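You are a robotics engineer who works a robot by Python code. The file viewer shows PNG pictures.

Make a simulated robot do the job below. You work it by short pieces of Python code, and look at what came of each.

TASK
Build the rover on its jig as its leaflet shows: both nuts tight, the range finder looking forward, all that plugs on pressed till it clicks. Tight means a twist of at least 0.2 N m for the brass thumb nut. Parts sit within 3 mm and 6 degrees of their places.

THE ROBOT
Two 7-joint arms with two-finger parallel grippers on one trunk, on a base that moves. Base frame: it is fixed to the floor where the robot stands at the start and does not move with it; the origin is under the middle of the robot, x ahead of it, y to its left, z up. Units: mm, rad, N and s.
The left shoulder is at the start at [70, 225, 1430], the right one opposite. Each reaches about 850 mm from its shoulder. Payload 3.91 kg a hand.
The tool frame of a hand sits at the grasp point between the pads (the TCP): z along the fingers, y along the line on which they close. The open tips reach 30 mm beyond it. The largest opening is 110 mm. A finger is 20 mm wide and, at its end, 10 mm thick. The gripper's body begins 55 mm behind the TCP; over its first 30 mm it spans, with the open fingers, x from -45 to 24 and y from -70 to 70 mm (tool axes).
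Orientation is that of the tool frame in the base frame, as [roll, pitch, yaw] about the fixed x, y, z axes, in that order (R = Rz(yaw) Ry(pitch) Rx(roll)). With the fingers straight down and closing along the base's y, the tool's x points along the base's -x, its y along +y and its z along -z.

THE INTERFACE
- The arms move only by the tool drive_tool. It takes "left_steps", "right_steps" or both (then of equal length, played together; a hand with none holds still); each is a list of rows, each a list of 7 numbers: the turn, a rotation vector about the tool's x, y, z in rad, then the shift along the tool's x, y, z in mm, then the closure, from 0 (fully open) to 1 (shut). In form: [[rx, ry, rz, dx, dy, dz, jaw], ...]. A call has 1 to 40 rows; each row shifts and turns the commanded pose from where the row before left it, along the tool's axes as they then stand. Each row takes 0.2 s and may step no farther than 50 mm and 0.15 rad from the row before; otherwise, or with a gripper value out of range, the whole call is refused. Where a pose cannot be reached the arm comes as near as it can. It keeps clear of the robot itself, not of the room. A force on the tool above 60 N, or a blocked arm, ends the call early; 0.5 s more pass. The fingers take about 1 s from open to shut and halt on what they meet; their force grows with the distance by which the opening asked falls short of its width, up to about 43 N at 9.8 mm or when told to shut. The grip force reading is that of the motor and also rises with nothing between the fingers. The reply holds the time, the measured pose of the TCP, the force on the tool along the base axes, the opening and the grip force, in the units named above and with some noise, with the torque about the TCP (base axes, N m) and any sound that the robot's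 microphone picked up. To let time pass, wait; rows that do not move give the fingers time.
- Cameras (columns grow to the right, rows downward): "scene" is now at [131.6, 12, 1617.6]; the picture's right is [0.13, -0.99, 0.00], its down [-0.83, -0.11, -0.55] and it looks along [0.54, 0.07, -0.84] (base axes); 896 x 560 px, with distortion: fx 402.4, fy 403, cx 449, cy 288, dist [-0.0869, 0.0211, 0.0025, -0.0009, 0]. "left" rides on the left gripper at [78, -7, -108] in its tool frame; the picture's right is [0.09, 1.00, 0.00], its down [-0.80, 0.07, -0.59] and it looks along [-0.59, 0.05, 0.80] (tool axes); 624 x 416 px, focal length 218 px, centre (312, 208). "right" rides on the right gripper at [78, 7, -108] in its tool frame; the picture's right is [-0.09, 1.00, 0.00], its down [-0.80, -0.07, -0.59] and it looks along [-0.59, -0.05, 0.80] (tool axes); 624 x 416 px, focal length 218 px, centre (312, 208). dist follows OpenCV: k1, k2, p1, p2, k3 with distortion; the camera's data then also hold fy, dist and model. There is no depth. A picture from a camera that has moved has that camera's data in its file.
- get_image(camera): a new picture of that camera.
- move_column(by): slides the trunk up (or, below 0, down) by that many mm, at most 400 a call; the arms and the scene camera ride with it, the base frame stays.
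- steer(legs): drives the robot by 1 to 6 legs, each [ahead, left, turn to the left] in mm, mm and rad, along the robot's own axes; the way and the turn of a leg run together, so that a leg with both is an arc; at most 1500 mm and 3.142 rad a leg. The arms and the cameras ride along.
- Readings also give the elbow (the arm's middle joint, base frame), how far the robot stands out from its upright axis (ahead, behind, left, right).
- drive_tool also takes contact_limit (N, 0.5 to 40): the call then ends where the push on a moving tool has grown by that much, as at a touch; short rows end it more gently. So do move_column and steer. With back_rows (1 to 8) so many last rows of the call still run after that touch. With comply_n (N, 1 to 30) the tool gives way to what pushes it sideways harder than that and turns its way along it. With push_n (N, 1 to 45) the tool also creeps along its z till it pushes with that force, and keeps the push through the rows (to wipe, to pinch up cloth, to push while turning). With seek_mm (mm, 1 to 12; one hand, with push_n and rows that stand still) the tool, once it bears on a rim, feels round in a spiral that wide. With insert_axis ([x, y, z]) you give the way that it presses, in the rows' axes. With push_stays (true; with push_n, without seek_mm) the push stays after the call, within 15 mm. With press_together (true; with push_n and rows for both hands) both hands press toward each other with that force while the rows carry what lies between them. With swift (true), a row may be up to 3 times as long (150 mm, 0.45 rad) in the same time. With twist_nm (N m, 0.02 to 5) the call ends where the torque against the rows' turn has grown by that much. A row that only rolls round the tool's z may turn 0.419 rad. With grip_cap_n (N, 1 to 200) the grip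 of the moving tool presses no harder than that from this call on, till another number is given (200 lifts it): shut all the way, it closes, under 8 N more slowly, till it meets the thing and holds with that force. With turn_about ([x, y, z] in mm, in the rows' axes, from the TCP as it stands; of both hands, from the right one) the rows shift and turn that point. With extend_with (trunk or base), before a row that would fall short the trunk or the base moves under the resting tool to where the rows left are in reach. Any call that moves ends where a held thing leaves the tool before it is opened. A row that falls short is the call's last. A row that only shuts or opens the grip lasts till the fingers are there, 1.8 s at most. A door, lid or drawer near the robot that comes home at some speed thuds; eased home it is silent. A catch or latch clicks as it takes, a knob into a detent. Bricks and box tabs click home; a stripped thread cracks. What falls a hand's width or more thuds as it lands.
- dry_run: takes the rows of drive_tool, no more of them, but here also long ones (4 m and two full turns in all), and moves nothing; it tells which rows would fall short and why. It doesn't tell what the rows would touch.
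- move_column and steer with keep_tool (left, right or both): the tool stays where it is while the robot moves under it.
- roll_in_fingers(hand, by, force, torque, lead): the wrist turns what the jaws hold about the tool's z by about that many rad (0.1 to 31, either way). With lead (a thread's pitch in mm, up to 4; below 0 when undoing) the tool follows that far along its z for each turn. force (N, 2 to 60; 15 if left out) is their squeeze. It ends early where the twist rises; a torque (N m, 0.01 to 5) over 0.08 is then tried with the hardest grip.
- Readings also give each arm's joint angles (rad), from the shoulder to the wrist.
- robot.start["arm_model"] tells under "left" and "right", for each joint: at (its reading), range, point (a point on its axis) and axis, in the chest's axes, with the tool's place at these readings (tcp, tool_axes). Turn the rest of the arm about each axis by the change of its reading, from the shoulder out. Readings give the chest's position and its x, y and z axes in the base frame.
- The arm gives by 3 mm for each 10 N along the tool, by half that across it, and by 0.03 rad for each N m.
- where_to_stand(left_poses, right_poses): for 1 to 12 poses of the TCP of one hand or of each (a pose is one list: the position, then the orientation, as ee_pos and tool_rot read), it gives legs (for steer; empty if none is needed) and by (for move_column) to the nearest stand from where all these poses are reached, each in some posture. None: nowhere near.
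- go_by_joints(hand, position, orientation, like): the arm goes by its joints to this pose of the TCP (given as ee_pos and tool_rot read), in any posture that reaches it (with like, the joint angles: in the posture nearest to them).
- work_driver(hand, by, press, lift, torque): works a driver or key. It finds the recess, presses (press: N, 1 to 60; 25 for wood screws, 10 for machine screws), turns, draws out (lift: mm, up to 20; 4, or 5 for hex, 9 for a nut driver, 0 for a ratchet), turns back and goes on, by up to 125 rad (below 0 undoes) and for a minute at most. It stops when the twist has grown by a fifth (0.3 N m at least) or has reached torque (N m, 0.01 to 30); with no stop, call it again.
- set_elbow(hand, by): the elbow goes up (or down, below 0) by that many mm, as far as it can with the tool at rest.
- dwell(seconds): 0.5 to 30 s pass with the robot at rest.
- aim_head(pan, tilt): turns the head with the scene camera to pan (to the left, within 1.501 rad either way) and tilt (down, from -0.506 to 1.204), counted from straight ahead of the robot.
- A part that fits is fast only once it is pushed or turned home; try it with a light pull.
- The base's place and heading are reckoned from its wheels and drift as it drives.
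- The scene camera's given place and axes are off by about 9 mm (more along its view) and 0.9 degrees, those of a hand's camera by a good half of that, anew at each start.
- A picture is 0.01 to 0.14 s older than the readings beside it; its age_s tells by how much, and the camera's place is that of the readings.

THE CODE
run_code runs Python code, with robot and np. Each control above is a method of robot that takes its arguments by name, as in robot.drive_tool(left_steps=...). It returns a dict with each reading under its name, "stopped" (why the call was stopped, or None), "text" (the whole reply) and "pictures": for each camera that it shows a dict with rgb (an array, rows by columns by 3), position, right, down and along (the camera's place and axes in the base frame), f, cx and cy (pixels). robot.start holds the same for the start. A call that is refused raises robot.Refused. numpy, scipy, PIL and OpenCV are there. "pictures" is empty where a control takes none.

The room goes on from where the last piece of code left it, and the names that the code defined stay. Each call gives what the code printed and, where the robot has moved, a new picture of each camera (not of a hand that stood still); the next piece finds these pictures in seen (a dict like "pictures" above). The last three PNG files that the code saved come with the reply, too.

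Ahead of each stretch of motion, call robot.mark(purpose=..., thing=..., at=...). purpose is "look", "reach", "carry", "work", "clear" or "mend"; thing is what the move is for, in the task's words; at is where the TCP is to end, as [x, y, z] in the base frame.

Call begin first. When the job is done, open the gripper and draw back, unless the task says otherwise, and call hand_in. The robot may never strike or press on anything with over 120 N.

Request:
begin()

```text
The code runs in /workdir/runs/start0.
t: 0.0
left_ee_pos: [450.4, 311.3, 1182.3]
left_tool_rot: [3.141, -0.002, -3.141]
left_wrist_force: [-0.3, -0.4, 0.6]
left_ft_torque: [-0.03, -0.01, 0.0]
left_finger_gap: 110.1
left_grasp_force: 0.1
left_joint angles: [-0.754, 2.26, 0.552, 1.939, -1.089, 0.333, 2.454]
left_elbow: [219.6, 448.8, 1565.0]
right_ee_pos: [362.3, -98.2, 1053.9]
right_tool_rot: [-3.14, -0.003, 3.141]
right_wrist_force: [0.6, 0.1, -0.4]
right_ft_torque: [0.03, -0.02, 0.01]
right_finger_gap: 109.7
right_grasp_force: 0.1
right_joint angles: [-0.188, -0.079, -0.272, 2.1, -0.337, -1.957, 0.569]
right_elbow: [32.7, -196.2, 1131.5]
trunk travel left (down, up): [-925.0, 15.0]
robot x, y, heading: [-1.0, 3.7, 0.003]
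stands out: [503.0, 265.0, 533.0, 282.0]
chest position: [4.5, 1.4, 1429.9]
chest axes: [[1.0, 0.0, -0.003], [0.0, 1.0, -0.0013], [0.003, 0.0013, 1.0]]
head pan, tilt: [0.129, 0.988]
at 0 s; pictures: scene, right, left
```

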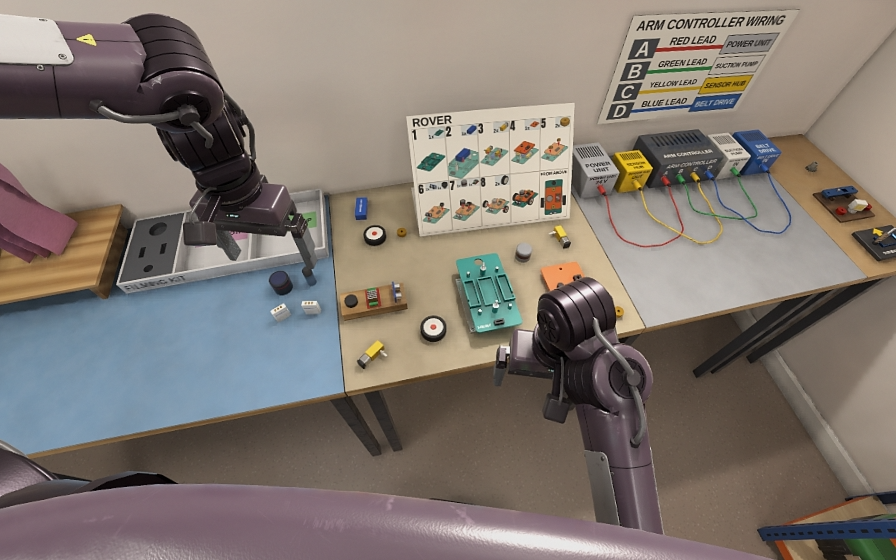

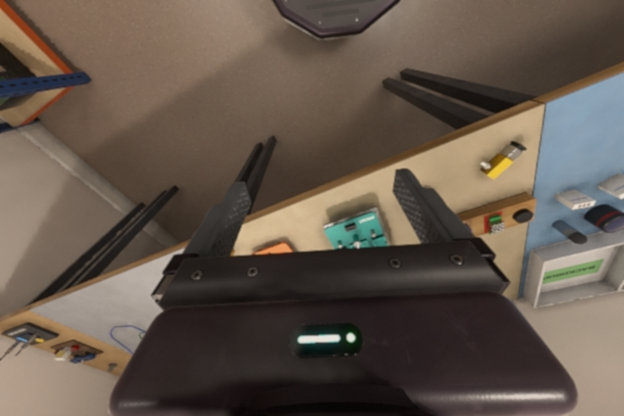

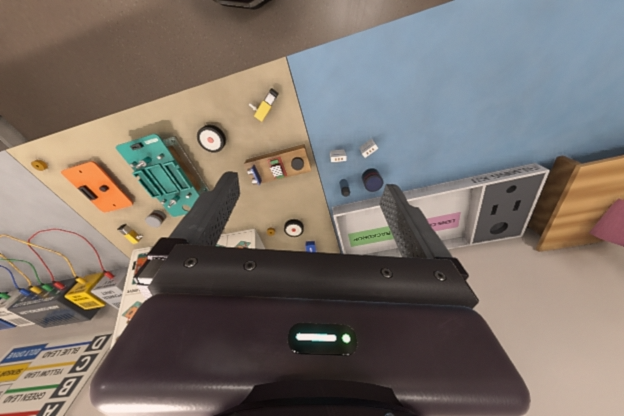

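```python
from PIL import Image
import cv2, json
print(robot.start.keys())
for k,v in robot.start.items():
    if k not in('pictures','text'): print(k, v)
for c,p in robot.start['pictures'].items():
    print(c,{k:v for k,v in p.items() if k!='rgb'})
def crop(p,box,s,name):
    im=Image.fromarray(p['rgb'] if isinstance(p,dict) else p).crop(box)
    im=im.resize((int(im.width*s),int(im.height*s)),Image.BICUBIC); im.save(name)
p=robot.start['pictures']['scene']
crop(p,(395,95,595,245),6,'a.png')
crop(p,(325,180,645,390),4,'b.png')
```

```text
dict_keys(['stopped', 'text', 't', 'left_ee_pos', 'left_tool_rot', 'left_wrist_force', 'left_ft_torque', 'left_finger_gap', 'left_grasp_force', 'left_joint angles', 'left_elbow', 'right_ee_pos', 'right_tool_rot', 'right_wrist_force', 'right_ft_torque', 'right_finger_gap', 'right_grasp_force', 'right_joint angles', 'right_elbow', 'trunk travel left (down, up)', 'robot x, y, heading', 'stands out', 'chest position', 'chest axes', 'head pan, tilt', 'pictures', 'arm_model'])
stopped None
t 0.0
left_ee_pos [450.4, 311.3, 1182.3]
left_tool_rot [3.141, -0.002, -3.141]
left_wrist_force [-0.3, -0.4, 0.6]
left_ft_torque [-0.03, -0.01, 0.0]
left_finger_gap 110.1
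left_grasp_force 0.1
left_joint angles [-0.754, 2.26, 0.552, 1.939, -1.089, 0.333, 2.454]
left_elbow [219.6, 448.8, 1565.0]
right_ee_pos [362.3, -98.2, 1053.9]
right_tool_rot [-3.14, -0.003, 3.141]
right_wrist_force [0.6, 0.1, -0.4]
right_ft_torque [0.03, -0.02, 0.01]
right_finger_gap 109.7
right_grasp_force 0.1
right_joint angles [-0.188, -0.079, -0.272, 2.1, -0.337, -1.957, 0.569]
right_elbow [32.7, -196.2, 1131.5]
trunk travel left (down, up) [-925.0, 15.0]
robot x, y, heading [-1.0, 3.7, 0.003]
stands out [503.0, 265.0, 533.0, 282.0]
chest position [4.5, 1.4, 1429.9]
chest axes [[1.0, 0.0, -0.003], [0.0, 1.0, -0.0013], [0.003, 0.0013, 1.0]]
head pan, tilt [0.129, 0.988]
arm_model {'left': {'at': [-0.75398, 2.26107, 0.55083, 1.93871, -1.08926, 0.33371, 2.45428], 'range': [[-1.15192, 2.96706], [-0.40143, 2.56563], [-2.56563, 2.56563], [0.03491, 2.51327], [-1.46608, 1.46608], [-2.00713, 2.00713], [-3.00197, 3.00197]], 'point': [[65.7, 153.2, 0.6], [65.7, 223.2, 0.7], [104.8, 292.5, 42.7], [214.0, 447.7, 134.9], [422.9, 292.1, 17.5], [442.3, 307.9, -53.3], [442.5, 308.0, -108.3]], 'axis': [[0.0, -1.0, -0.0013], [0.7311, 0.0009, -0.6823], [-0.4344, -0.7705, -0.4665], [-0.0657, 0.5436, -0.8368], [-0.7284, -0.5992, -0.3321], [-0.6348, 0.7727, -0.0018], [-0.0049, -0.0017, 1.0]], 'slides': [False, False, False, False, False, False, False], 'tcp': [443.2, 308.2, -243.3], 'tool_axes': [[-1.0, -0.0004, -0.0049], [-0.0004, 1.0, 0.0017], [0.0049, 0.0017, -1.0]]}, 'right': {'at': [-0.18762, -0.07767, -0.27297, 2.09963, -0.33615, -1.95617, 0.56845], 'range': [[-1.15192, 2.96706], [-0.40143, 2.56563], [-2.56563, 2.56563], [0.03491, 2.51327], [-1.46608, 1.46608], [-2.00713, 2.00713], [-3.00197, 3.00197]], 'point': [[65.7, -156.8, 0.2], [65.7, -226.8, 0.1], [49.2, -219.7, -88.1], [29.8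, -197.8, -297.0], [296.4, -138.9, -213.0], [354.9, -101.5, -184.4], [355.1, -101.4, -239.4]], 'axis': [[0.0, -1.0, -0.0013], [-0.983, -0.0002, 0.1837], [-0.1831, 0.0789, -0.9799], [0.2513, -0.9599, -0.1243], [0.3214, 0.2038, -0.9247], [0.5383, -0.8427, 0.0013], [0.005, 0.0016, -1.0]], 'slides': [False, False, False, False, False, False, False], 'tcp': [355.8, -101.2, -374.4], 'tool_axes': [[-1.0, 0.0, -0.005], [0.0, 1.0, 0.0016], [0.005, 0.0016, -1.0]]}}
scene {'position': array([ 131.6,   12. , 1617.6]), 'right': array([ 1.283e-01, -9.917e-01,  9.000e-04]), 'down': array([-0.83  , -0.1079, -0.5472]), 'along': array([ 0.5428,  0.0695, -0.837 ]), 'f': 402.4, 'cx': 449.0, 'cy': 288.0, 'fy': 403.0, 'dist': array([-0.0869,  0.0211,  0.0025, -0.0009,  0.    ]), 'model': 'radial', 'age_s': 0.053}
right {'position': array([ 283.2,  -91.1, 1162.4]), 'right': array([ 0.0876,  0.9961, -0.0014]), 'down': array([ 0.8023, -0.0698,  0.5928]), 'along': array([ 0.5905, -0.053 , -0.8054]), 'f': 218.2, 'cx': 312.0, 'cy': 208.0, 'age_s': 0.027}
left {'position': array([ 373.1,  305.3, 1292. ]), 'right': array([-0.088 ,  0.9961, -0.0018]), 'down': array([0.802, 0.072, 0.593]), 'along': array([ 0.5908,  0.0508, -0.8053]), 'f': 218.2, 'cx': 312.0, 'cy': 208.0, 'age_s': 0.055}
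at 0 s; pictures: a.png, b.png
```

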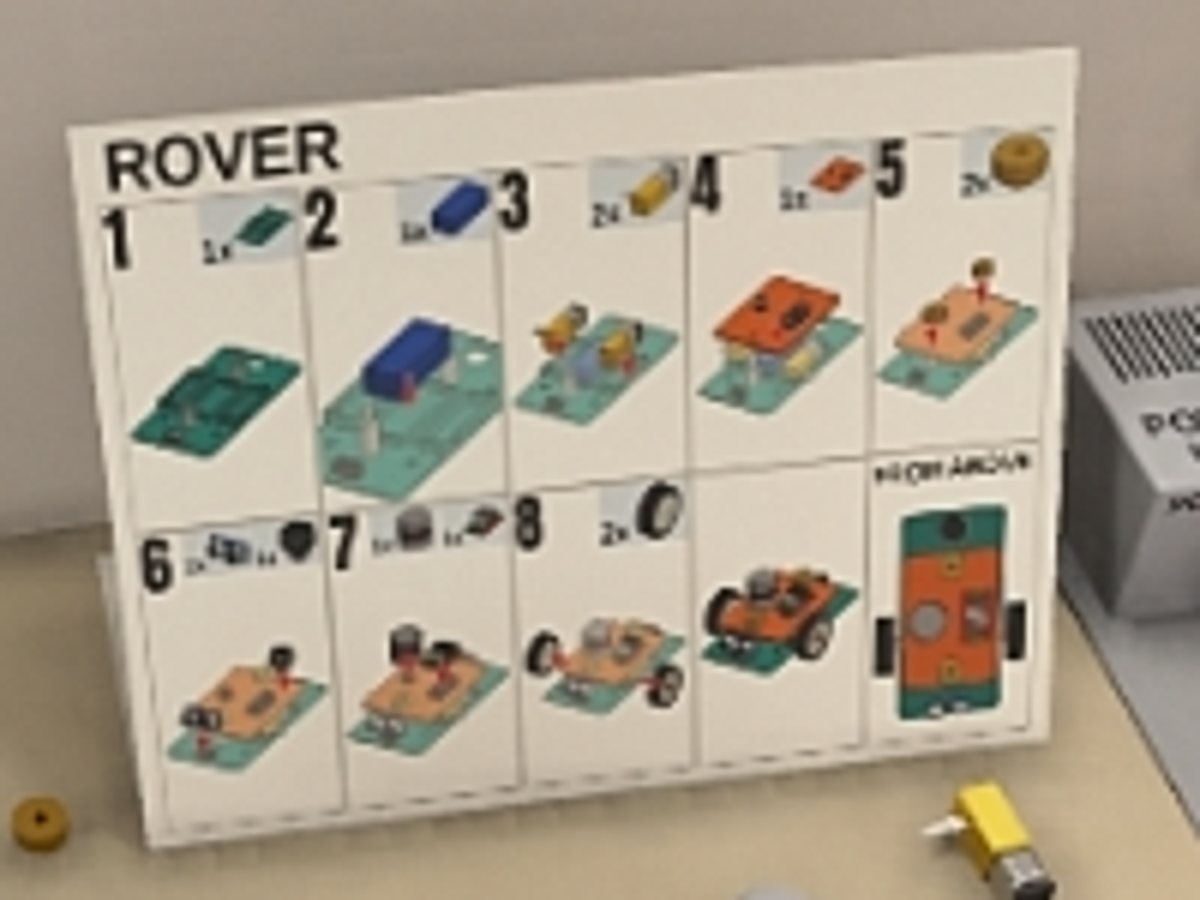

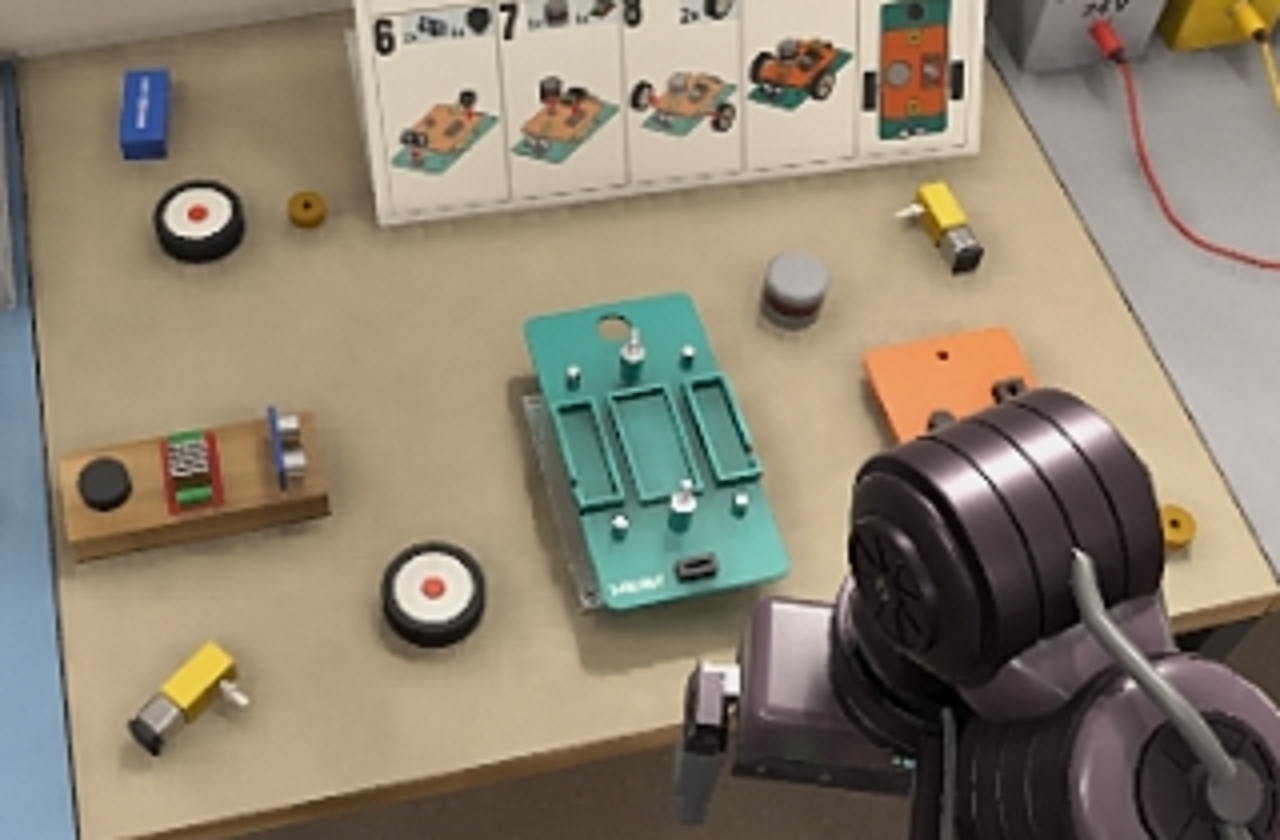

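```python
from scipy.spatial.transform import Rotation as Rot
from scipy.optimize import least_squares
np.set_printoptions(precision=2,suppress=True,linewidth=160)
def K(p): return np.array([[p['f'],0,p['cx']],[0,p.get('fy',p['f']),p['cy']],[0,0,1.]])
def Rc(p): return np.array([p['right'],p['down'],p['along']])
def ray(p,uv):
    d=p.get('dist',np.zeros(5))
    x=cv2.undistortPoints(np.array([[uv]],float),K(p),np.array(d,float))[0,0]
    v=Rc(p).T@np.array([x[0],x[1],1.]); return v/np.linalg.norm(v)
def onz(p,uv,z):
    v=ray(p,uv); o=np.array(p['position']); return o+v*(z-o[2])/v[2]
def proj(p,X):
    X=np.atleast_2d(np.array(X,float)); Xc=(X-p['position'])@Rc(p).T
    uv,_=cv2.projectPoints(Xc,np.zeros(3),np.zeros(3),K(p),np.array(p.get('dist',np.zeros(5)),float))
    return uv[:,0]
def tri(obs):
    A=np.zeros((3,3));b=np.zeros(3)
    for p,uv in obs:
        v=ray(p,uv);M=np.eye(3)-np.outer(v,v);A+=M;b+=M@p['position']
    X=np.linalg.solve(A,b)
    return X,[float(np.linalg.norm(np.cross(X-p['position'],ray(p,uv)))) for p,uv in obs]
def avg(cam,n=6):
    ims=[]
    for i in range(n):
        r=robot.get_image(camera=cam); p=r['pictures'][cam]; ims.append(p['rgb'].astype(float))
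    p=dict(p); p['rgb']=np.clip(np.mean(ims,0)+.5,0,255).astype(np.uint8); return p
r=robot.get_image(camera='scene'); print(r['text'])
S0=avg('scene',8);L0=avg('left');R0=avg('right')
print(robot.get_image(camera='scene')['text'])
crop(S0,(400,98,585,240),7,'a.png')
crop(L0,(0,50,340,280),4,'b.png')
crop(R0,(300,90,624,300),4,'c.png')
for n,a,b in [('wheel1',(433.5,327),(210,139)),('wheel2',(374.5,233.5),(293.5,229)),('nut1',(401.7,231.5),(271,231.5)),('nut2',(619,311),(38,165)),('corner',(345,396),(287,57))]:
    print(n,tri([(S0,a),(L0,b)]))
```

```text
taken
taken
wheel1 (array([548.25,  98.47, 818.38]), [5.265125337815925, 5.265125337815861])
wheel2 (array([783.29, 288.69, 834.4 ]), [2.2419387607543593, 2.241938760754313])
nut1 (array([809.11, 223.74, 822.51]), [2.558849599706939, 2.558849599707003])
nut2 (array([ 651.18, -327.4 ,  809.14]), [6.100629360898724, 6.100629360898767])
corner (array([384.06, 262.65, 775.03]), [10.128792356741783, 10.128792356741842])
at 0 s; pictures: a.png, b.png, c.png
```

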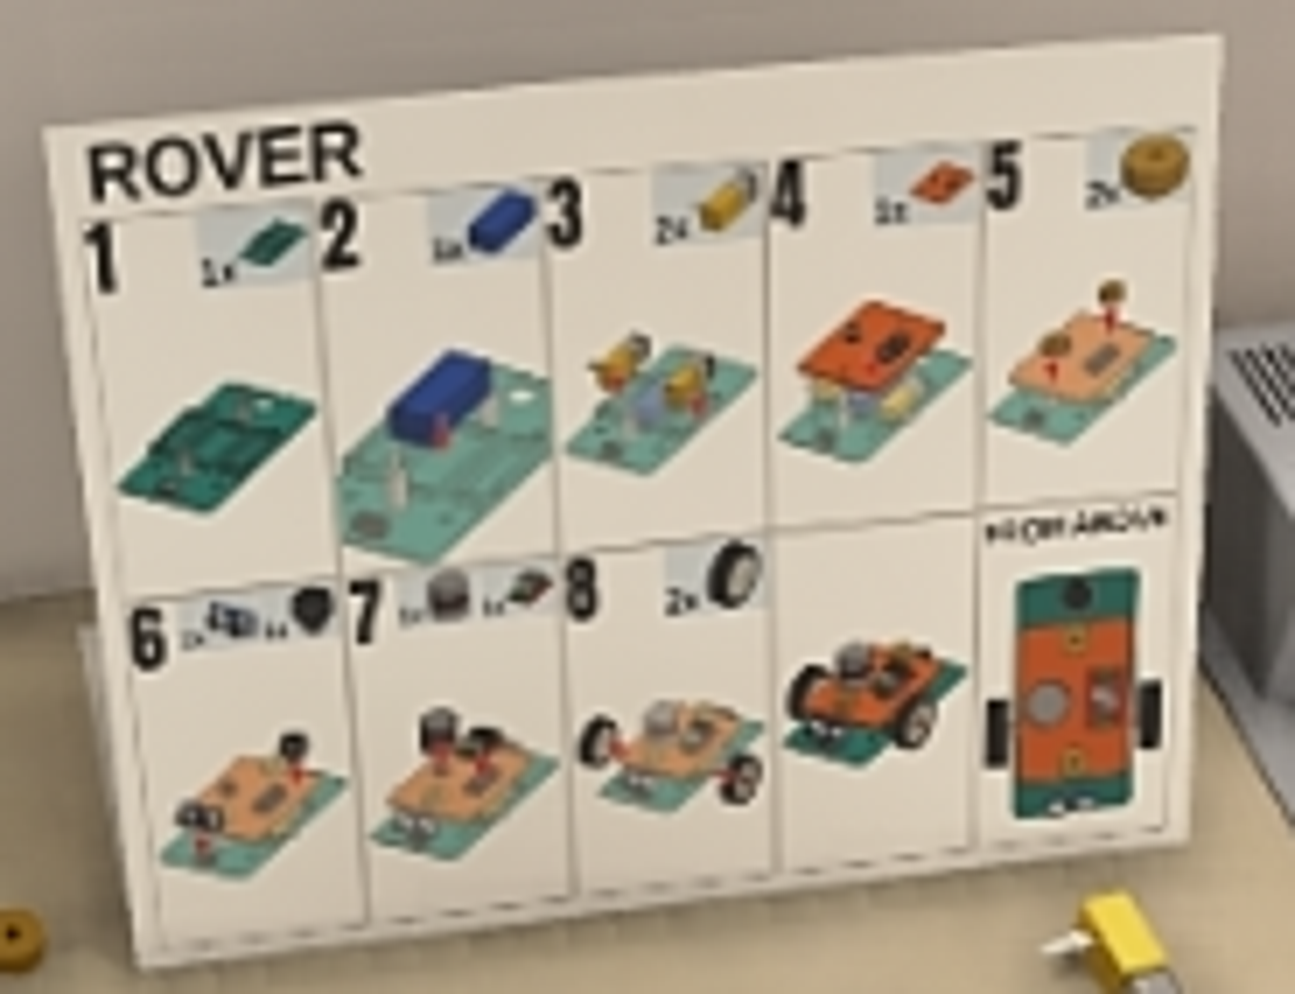

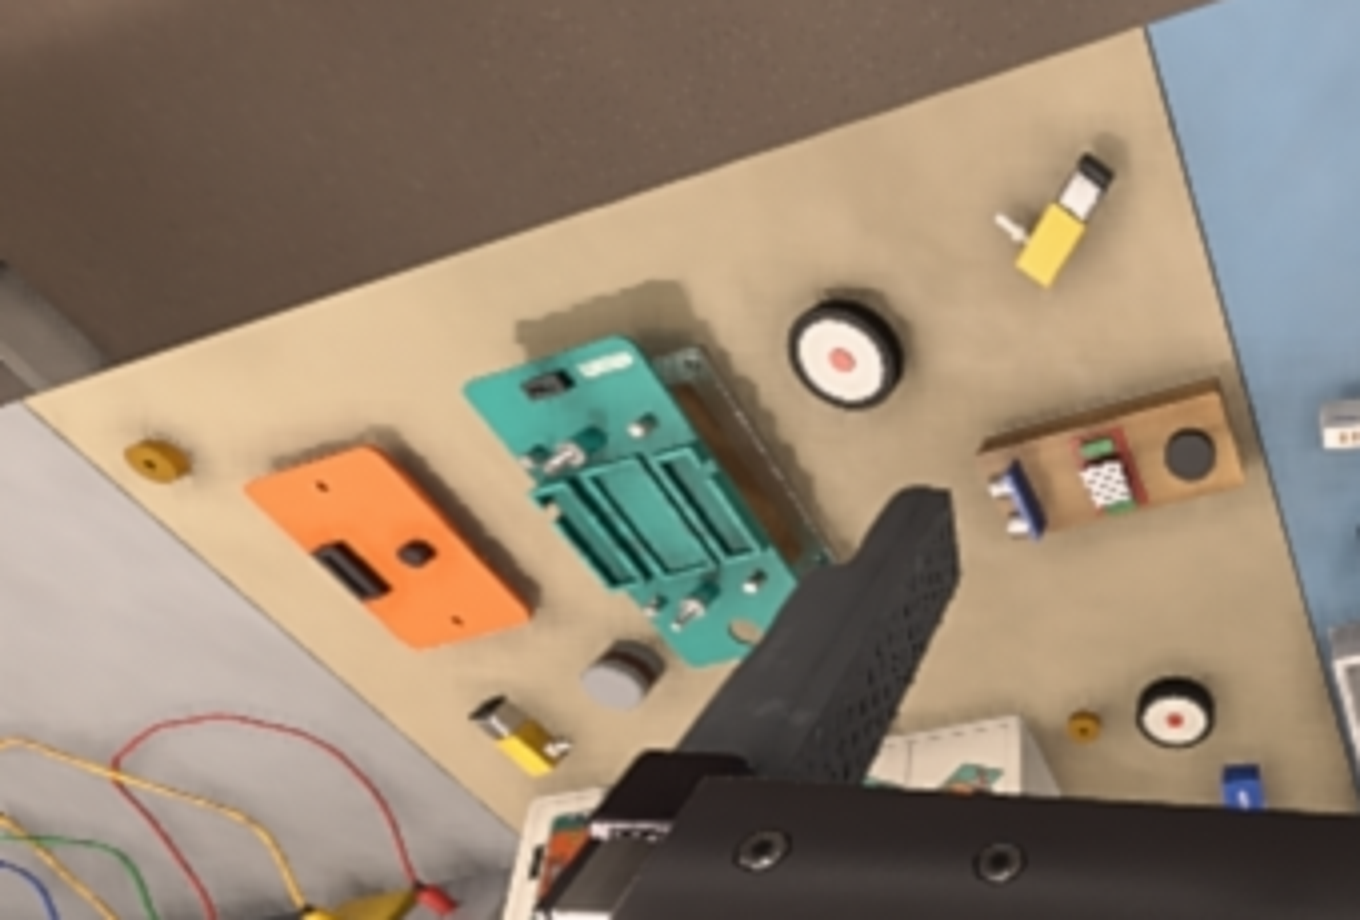

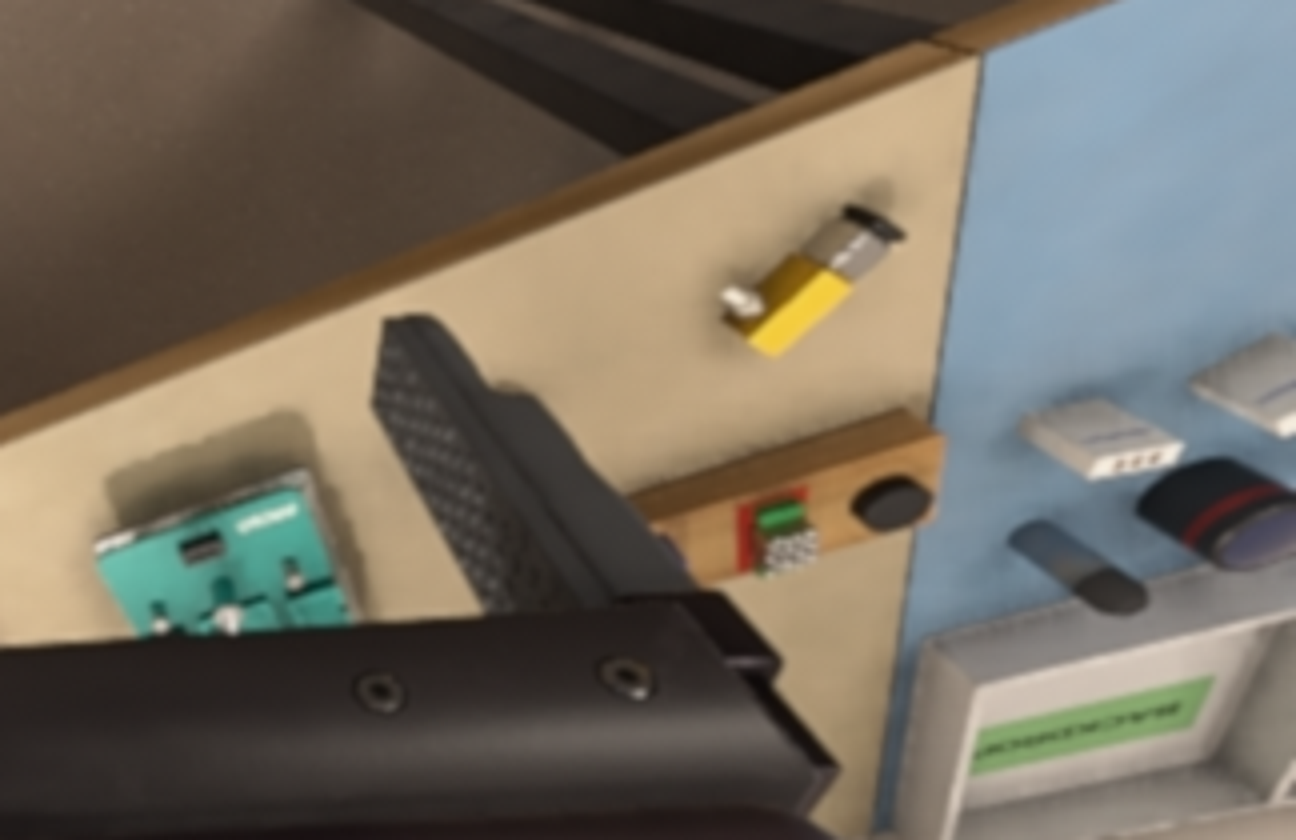

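```python
zt=800
for n,uv,z in [('FL',(344.5,391),zt),('FR',(645,327),zt),('BL',(329,193),zt),('batt',(361.3,205),zt+22),('wheel2',(374.5,233.5),zt+26),('nut1',(401.7,231.5),zt+12),('nut2',(619,311),zt+12),
 ('wheel1',(433.5,327),zt+26),('motor1',(372,352),zt+20),('motor2',(562,234),zt+20),('lidar',(524,249),zt+35),('caster',(351,300),zt+35),('driver',(373,296),zt+45),('range',(395,292),zt+50),
 ('ch_RL',(455.5,260),zt+50),('ch_RR',(498,252.5),zt+50),('ch_FR',(523,324),zt+50),('ch_FL',(476,333),zt+50),('deckRL',(540.7,267.5),zt+5),('deckRR',(577,261.5),zt+5),('leafL',(420,236),zt),('leafR',(570,218),zt)]:
    print(n,onz(S0,uv,z))
print(tri([(S0,(344.5,391)),(L0,(286.3,56.3)),(R0,(545,104))]))
print(tri([(S0,(351,300)),(L0,(297.5,163.7)),(R0,(523.5,216.5))]))
print(tri([(S0,(499,321.5)),(L0,(136.3,146.5)),(R0,(350.3,226.5))]))
import inspect
print([m for m in dir(robot) if not m.startswith('_')])
```

```text
FL [378.38 264.07 800.  ]
FR [ 613.87 -387.41  800.  ]
BL [944.86 469.02 800.  ]
batt [887.37 352.74 822.  ]
wheel2 [787.36 290.81 826.  ]
nut1 [814.7 225.7 812. ]
nut2 [ 642.16 -324.57  812.  ]
wheel1 [538.54  98.51 826.  ]
motor1 [464.6  221.52 820.  ]
motor2 [ 855.05 -194.19  820.  ]
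lidar [778.42 -93.61 835.  ]
caster [577.88 295.21 835.  ]
driver [589.01 244.44 845.  ]
range [602.94 195.73 850.  ]
ch_RL [710.57  70.58 850.  ]
ch_RR [746.65 -28.94 850.  ]
ch_FR [558.08 -94.77 850.  ]
ch_FL [523.64   4.15 850.  ]
deckRL [ 749.31 -140.96  805.  ]
deckRR [ 780.89 -233.79  805.  ]
leafL [815.48 177.48 800.  ]
leafR [ 935.56 -223.65  800.  ]
(array([385.34, 261.67, 794.71]), [6.705847139453757, 6.821963782204995, 0.4163811134962436])
(array([582.72, 293.22, 833.01]), [4.497756193240887, 5.686926707356508, 1.8870929901168485])
(array([564.85, -43.46, 848.37]), [5.581997938969537, 6.761346665827786, 1.2987387527091396])
['Refused', 'start']
at 0 s; pictures: none, as the robot has not moved
```

```python
AM=robot.start['arm_model']
def rodr(a,t):
    a=np.array(a,float);a/=np.linalg.norm(a);Kx=np.array([[0,-a[2],a[1]],[a[2],0,-a[0]],[-a[1],a[0],0]])
    return np.eye(3)+np.sin(t)*Kx+(1-np.cos(t))*Kx@Kx
def fk(h,q,full=False):
    m=AM[h];R=np.eye(3);t=np.zeros(3);pts=[];axs=[]
    for i in range(7):
        p=np.array(m['point'][i]);pts.append(R@p+t);axs.append(R@np.array(m['axis'][i]))
        Ri=rodr(m['axis'][i],q[i]-m['at'][i]);t=t+R@(p-Ri@p);R=R@Ri
    P=R@np.array(m['tcp'])+t;Rt=R@np.array(m['tool_axes']).T
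    return (P,Rt,np.array(pts),np.array(axs)) if full else (P,Rt)
def ik(h,P,R,q0,it=80):
    lo,hi=np.array(AM[h]['range']).T;q=np.array(q0,float)
    for k in range(it):
        p,r,pts,axs=fk(h,q,True)
        e=np.r_[(P-p)/200,Rot.from_matrix(R@r.T).as_rotvec()]
        if np.linalg.norm(e)<1e-3:break
        J=np.r_[np.cross(axs,p-pts).T/200,axs.T]
        dq=J.T@np.linalg.solve(J@J.T+.01*np.eye(6),e)
        lim=((q<=lo+.051)&(dq<0))|((q>=hi-.051)&(dq>0))
        if lim.any():
            J[:,lim]=0;dq=J.T@np.linalg.solve(J@J.T+.01*np.eye(6),e)
        dq*=min(1,.4/max(np.abs(dq).max(),1e-9));q=np.clip(q+dq,lo+.05,hi-.05)
    return q,np.linalg.norm(e)
def Rz(a): return rodr([0,0,1],a)
def Ry(a): return rodr([0,1,0],a)
def Rx(a): return rodr([1,0,0],a)
RD=np.diag([-1.,1,-1])
def down(yaw): return Rz(yaw)@RD
for h in('left','right'):
    P,R,pts,axs=fk(h,np.zeros(7),True);print(h,P,'\n',R,'\n',np.c_[pts,axs])
rng=np.random.default_rng(0)
def anyik(h,P,R,n=8):
    lo,hi=np.array(AM[h]['range']).T;out=[]
    for i in range(n):
        q,e=ik(h,np.array(P,float),R,rng.uniform(lo*.7,hi*.7) if i else robot.start[h+'_joint angles'],50)
        if e<2e-3:out.append(q)
    return out
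tg=[('batt','left',954,31,830),('wheel2','left',839,7,830),('nut1','left',843,-64,830),('nut2','right',494,-523,830),('wheel1','left',540,-90,830),('wheel1','right',540,-90,830),('motor1','left',512,51,830),('motor2','right',739,-472,830),('front','left',515,-227,880),('rear','left',680,-227,880),('front','right',540,-227,880)]
for bu,bv,cz in [(200,-190,1250),(250,-190,1250),(280,-170,1250),(250,-170,1150)]:
    print(bu,bv,cz,[(n,h[0],len(anyik(h,[u-bu,v-bv,z-cz],down(0),5))) for n,h,u,v,z in tg])
```

```text
left [  68.37  224.2  -849.41] 
 [[-1.  0.  0.]
 [ 0.  1.  0.]
 [-0.  0. -1.]] 
 [[  65.7   153.2     0.6     0.     -1.     -0.  ]
 [  65.69  223.2     0.7     1.      0.      0.  ]
 [  65.96  223.35  -89.28   -0.     -0.      1.  ]
 [  86.61  223.56 -299.24   -0.     -1.     -0.  ]
 [  67.56  223.96 -584.32    1.     -0.      0.  ]
 [  67.7   224.04 -659.41   -0.     -1.     -0.  ]
 [  67.92  224.06 -714.41   -0.     -0.      1.  ]]
right [  68.15 -225.72 -849.94] 
 [[-1. -0.  0.]
 [-0.  1.  0.]
 [-0.  0. -1.]] 
 [[  65.7  -156.8     0.2     0.     -1.     -0.  ]
 [  65.7  -226.8     0.1    -1.      0.     -0.  ]
 [  65.94 -226.68  -89.91    0.      0.     -1.  ]
 [  86.58 -226.46 -299.84    0.     -1.     -0.  ]
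 [  67.39 -226.08 -584.85   -1.     -0.     -0.  ]
 [  67.63 -225.99 -659.94    0.     -1.     -0.  ]
 [  67.73 -225.87 -714.94    0.      0.     -1.  ]]
200 -190 1250 [('batt', 'l', 0), ('wheel2', 'l', 3), ('nut1', 'l', 3), ('nut2', 'r', 2), ('wheel1', 'l', 3), ('wheel1', 'r', 2), ('motor1', 'l', 3), ('motor2', 'r', 5), ('front', 'l', 0), ('rear', 'l', 2), ('front', 'r', 0)]
250 -190 1250 [('batt', 'l', 0), ('wheel2', 'l', 3), ('nut1', 'l', 3), ('nut2', 'r', 3), ('wheel1', 'l', 2), ('wheel1', 'r', 3), ('motor1', 'l', 3), ('motor2', 'r', 3), ('front', 'l', 0), ('rear', 'l', 2), ('front', 'r', 3)]
280 -170 1250 [('batt', 'l', 1), ('wheel2', 'l', 3), ('nut1', 'l', 3), ('nut2', 'r', 5), ('wheel1', 'l', 3), ('wheel1', 'r', 3), ('motor1', 'l', 3), ('motor2', 'r', 2), ('front', 'l', 0), ('rear', 'l', 1), ('front', 'r', 3)]
250 -170 1150 [('batt', 'l', 4), ('wheel2', 'l', 3), ('nut1', 'l', 3), ('nut2', 'r', 1), ('wheel1', 'l', 1), ('wheel1', 'r', 1), ('motor1', 'l', 0), ('motor2', 'r', 2), ('front', 'l', 0), ('rear', 'l', 0), ('front', 'r', 0)]
at 0 s; pictures: none, as the robot has not moved
```

```python
TY=np.radians(19.8)
def lean(yaw,pitch): return Rz(yaw)@Ry(-pitch)@RD   # fingers tipped toward the yaw direction
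def rpy(R): return Rot.from_matrix(R).as_euler('xyz')
def RM(e): return Rot.from_euler('xyz',e).as_matrix()
print('base front',onz(R0,(330,40),200),onz(R0,(330,40),0))
tg=[('batt','left',954,31,835,lean(0,0)),('batt20','left',954,31,835,lean(0,.35)),('wheel2','left',839,7,835,down(0)),('nut1','left',843,-64,830,down(-1.2)),('nut2','right',494,-523,830,down(0)),('wheel1','right',540,-90,830,down(.5)),('motor1','left',512,51,830,down(0)),('motor2','right',739,-472,830,down(0)),('front','left',515,-227,890,down(0)),('rear','left',680,-227,890,down(0)),('front','right',540,-227,910,down(0)),
('whL','left',570,-140,865,Rz(np.pi/2)@Ry(1.57)@RD),('whR','right',570,-314,865,Rz(-np.pi/2)@Ry(1.57)@RD),('whL60','left',570,-140,865,Rz(np.pi/2)@Ry(1.1)@RD),('whR60','right',570,-314,865,Rz(-np.pi/2)@Ry(1.1)@RD)]
for bu,bv,cz in [(220,-190,1350),(220,-190,1280),(220,-190,1200),(220,-190,1120),(180,-190,1300)]:
    print(bu,bv,cz,[(n,h[0],len(anyik(h,[u-bu,v-bv,z-cz],R,5))) for n,h,u,v,z,R in tg])
def T2B(u,v,z): return Rz(TY)@np.array([u,v,z],float)
for skip in (['batt20'],['batt'],['batt','batt20']):
    Lp=[list(T2B(u,v,z))+list(rpy(Rz(TY)@R)) for n,h,u,v,z,R in tg if h=='left' and n not in skip]
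    Rp=[list(T2B(u,v,z))+list(rpy(Rz(TY)@R)) for n,h,u,v,z,R in tg if h=='right']
    print(skip,robot.where_to_stand(left_poses=np.array(Lp).tolist(),right_poses=np.array(Rp).tolist()))
```

```text
base front [267.95 -27.87 200.  ] [264.78 -14.73   0.  ]
220 -190 1350 [('batt', 'l', 0), ('batt20', 'l', 0), ('wheel2', 'l', 3), ('nut1', 'l', 3), ('nut2', 'r', 4), ('wheel1', 'r', 3), ('motor1', 'l', 2), ('motor2', 'r', 3), ('front', 'l', 2), ('rear', 'l', 1), ('front', 'r', 3), ('whL', 'l', 3), ('whR', 'r', 1), ('whL60', 'l', 4), ('whR60', 'r', 2)]
220 -190 1280 [('batt', 'l', 0), ('batt20', 'l', 4), ('wheel2', 'l', 1), ('nut1', 'l', 4), ('nut2', 'r', 5), ('wheel1', 'r', 5), ('motor1', 'l', 4), ('motor2', 'r', 4), ('front', 'l', 2), ('rear', 'l', 3), ('front', 'r', 1), ('whL', 'l', 5), ('whR', 'r', 3), ('whL60', 'l', 2), ('whR60', 'r', 3)]
220 -190 1200 [('batt', 'l', 0), ('batt20', 'l', 3), ('wheel2', 'l', 2), ('nut1', 'l', 2), ('nut2', 'r', 4), ('wheel1', 'r', 4), ('motor1', 'l', 5), ('motor2', 'r', 3), ('front', 'l', 0), ('rear', 'l', 2), ('front', 'r', 1), ('whL', 'l', 0), ('whR', 'r', 1), ('whL60', 'l', 0), ('whR60', 'r', 0)]
220 -190 1120 [('batt', 'l', 0), ('batt20', 'l', 2), ('wheel2', 'l', 2), ('nut1', 'l', 3), ('nut2', 'r', 2), ('wheel1', 'r', 0), ('motor1', 'l', 1), ('motor2', 'r', 1), ('front', 'l', 0), ('rear', 'l', 0), ('front', 'r', 0), ('whL', 'l', 2), ('whR', 'r', 3), ('whL60', 'l', 1), ('whR60', 'r', 2)]
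180 -190 1300 [('batt', 'l', 0), ('batt20', 'l', 0), ('wheel2', 'l', 2), ('nut1', 'l', 0), ('nut2', 'r', 2), ('wheel1', 'r', 5), ('motor1', 'l', 4), ('motor2', 'r', 4), ('front', 'l', 2), ('rear', 'l', 2), ('front', 'r', 4), ('whL', 'l', 5), ('whR', 'r', 2), ('whL60', 'l', 2), ('whR60', 'r', 1)]
['batt20'] {'stopped': None, 'text': 'legs: [[450.0, -75.0, 0.0]]\nby: -100.0', 'legs': [[450.0, -75.0, 0.0]], 'by': -100.0, 'pictures': {}}
['batt'] {'stopped': None, 'text': 'legs: [[375.0, -75.0, 0.0]]\nby: -100.0', 'legs': [[375.0, -75.0, 0.0]], 'by': -100.0, 'pictures': {}}
['batt', 'batt20'] {'stopped': None, 'text': 'legs: [[375.0, -75.0, 0.0]]\nby: -100.0', 'legs': [[375.0, -75.0, 0.0]], 'by': -100.0, 'pictures': {}}
at 0 s; pictures: scene
```

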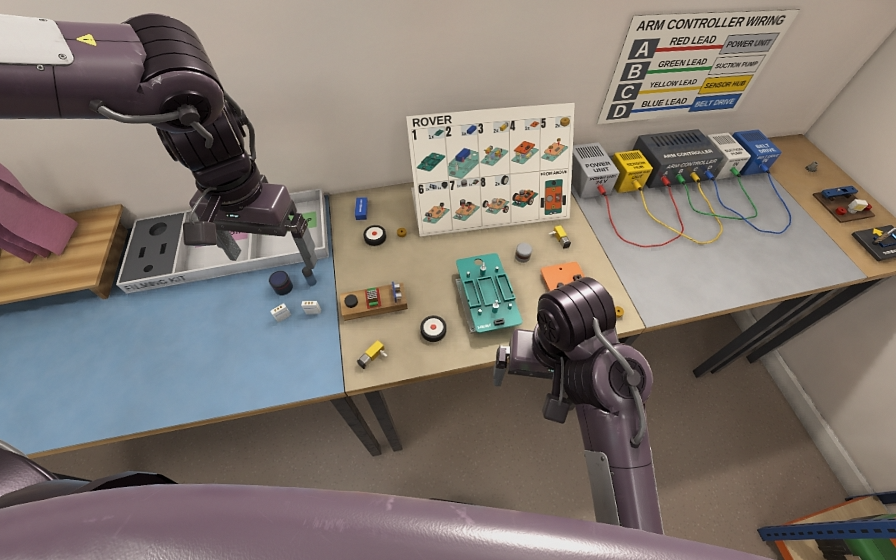

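```python
ST0=robot.start
FR={}  # frames: name -> (camera, picture, readings)
FR['S0']=('scene',S0,ST0);FR['L0']=('left',L0,ST0);FR['R0']=('right',R0,ST0)
d=T2B(235,-190,0)-np.array([-1,3.7,0]);th=TY-.003
al=Rz(-th/2-.003)@d/np.sinc(th/2/np.pi)
print(al,th)
robot.mark(purpose='reach',thing='battery',at=[887,352,835])
r=robot.steer(legs=[[float(al[0]),float(al[1]),float(th)]]);print(r['text']);last=r
```

```text
[ 265.59 -151.72    0.  ] 0.3425751918948773
t: 2.8
left_ee_pos: [604.5, 345.7, 1183.0]
left_tool_rot: [-3.14, -0.006, -2.787]
left_wrist_force: [0.6, -0.3, -0.1]
left_ft_torque: [-0.05, 0.0, -0.01]
left_finger_gap: 110.1
left_grasp_force: 0.1
left_joint angles: [-0.756, 2.262, 0.552, 1.936, -1.089, 0.337, 2.454]
left_elbow: [335.7, 393.8, 1563.3]
right_ee_pos: [663.0, -69.9, 1053.7]
right_tool_rot: [-3.141, -0.004, -2.789]
right_wrist_force: [0.5, -0.5, -0.6]
right_ft_torque: [0.01, -0.01, 0.02]
right_finger_gap: 109.7
right_grasp_force: 0.2
right_joint angles: [-0.185, -0.079, -0.272, 2.098, -0.335, -1.958, 0.567]
right_elbow: [388.5, -277.9, 1132.3]
trunk travel left (down, up): [-925.0, 15.0]
robot x, y, heading: [289.7, -100.3, 0.357]
stands out: [505.0, 265.0, 532.0, 283.0]
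chest position: [293.2, -99.9, 1430.3]
chest axes: [[0.9381, 0.3463, -0.004], [-0.3463, 0.9381, -0.001], [0.0034, 0.0023, 1.0]]
head pan, tilt: [0.129, 0.988]
at 3 s; pictures: scene, right, left
```

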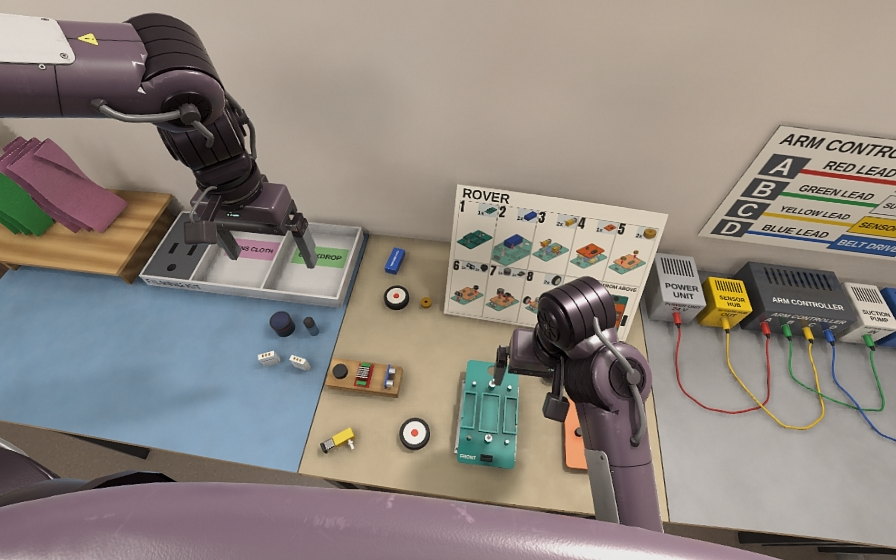

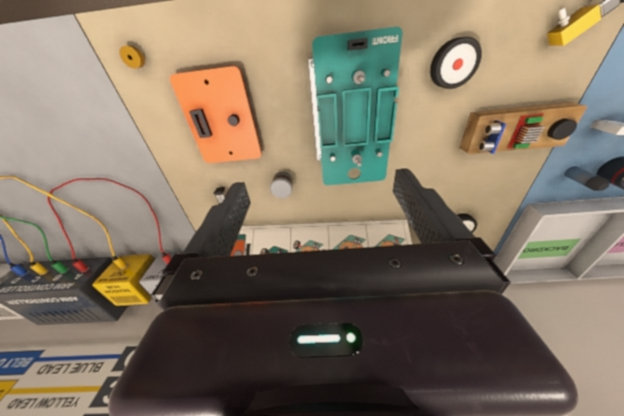

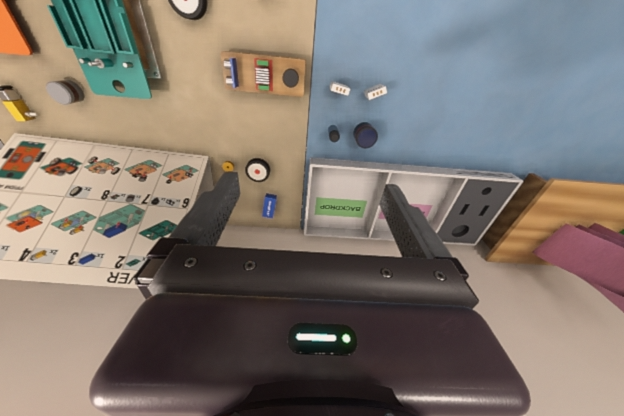

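```python
def snap(name,cam,n=4):
    p=avg(cam,n);FR[name]=(cam,p,last);return p
S1=snap('S1','scene');L1=snap('L1','left');R1=snap('R1','right')
for i in range(3):
    r=robot.get_image(camera='left');print({k:v for k,v in r['pictures']['left'].items() if k!='rgb'})
print(r.keys())
crop(R1,(100,10,420,210),4,'a.png')
crop(S1,(310,330,530,480),6,'b.png')
crop(L1,(0,0,320,290),4,'c.png')
```

```text
{'position': array([ 535.6,  312.9, 1291.2]), 'right': array([-0.43,  0.9 , -0.  ]), 'down': array([0.73, 0.35, 0.59]), 'along': array([ 0.54,  0.25, -0.81]), 'f': 218.2, 'cx': 312.0, 'cy': 208.0, 'age_s': 0.044}
{'position': array([ 535.6,  312.9, 1291.2]), 'right': array([-0.43,  0.9 , -0.  ]), 'down': array([0.73, 0.35, 0.59]), 'along': array([ 0.54,  0.25, -0.81]), 'f': 218.2, 'cx': 312.0, 'cy': 208.0, 'age_s': 0.044}
{'position': array([ 535.6,  312.9, 1291.2]), 'right': array([-0.43,  0.9 , -0.  ]), 'down': array([0.73, 0.35, 0.59]), 'along': array([ 0.54,  0.25, -0.81]), 'f': 218.2, 'cx': 312.0, 'cy': 208.0, 'age_s': 0.044}
dict_keys(['stopped', 'text', 'taken', 'pictures'])
at 3 s; pictures: a.png, b.png, c.png
```

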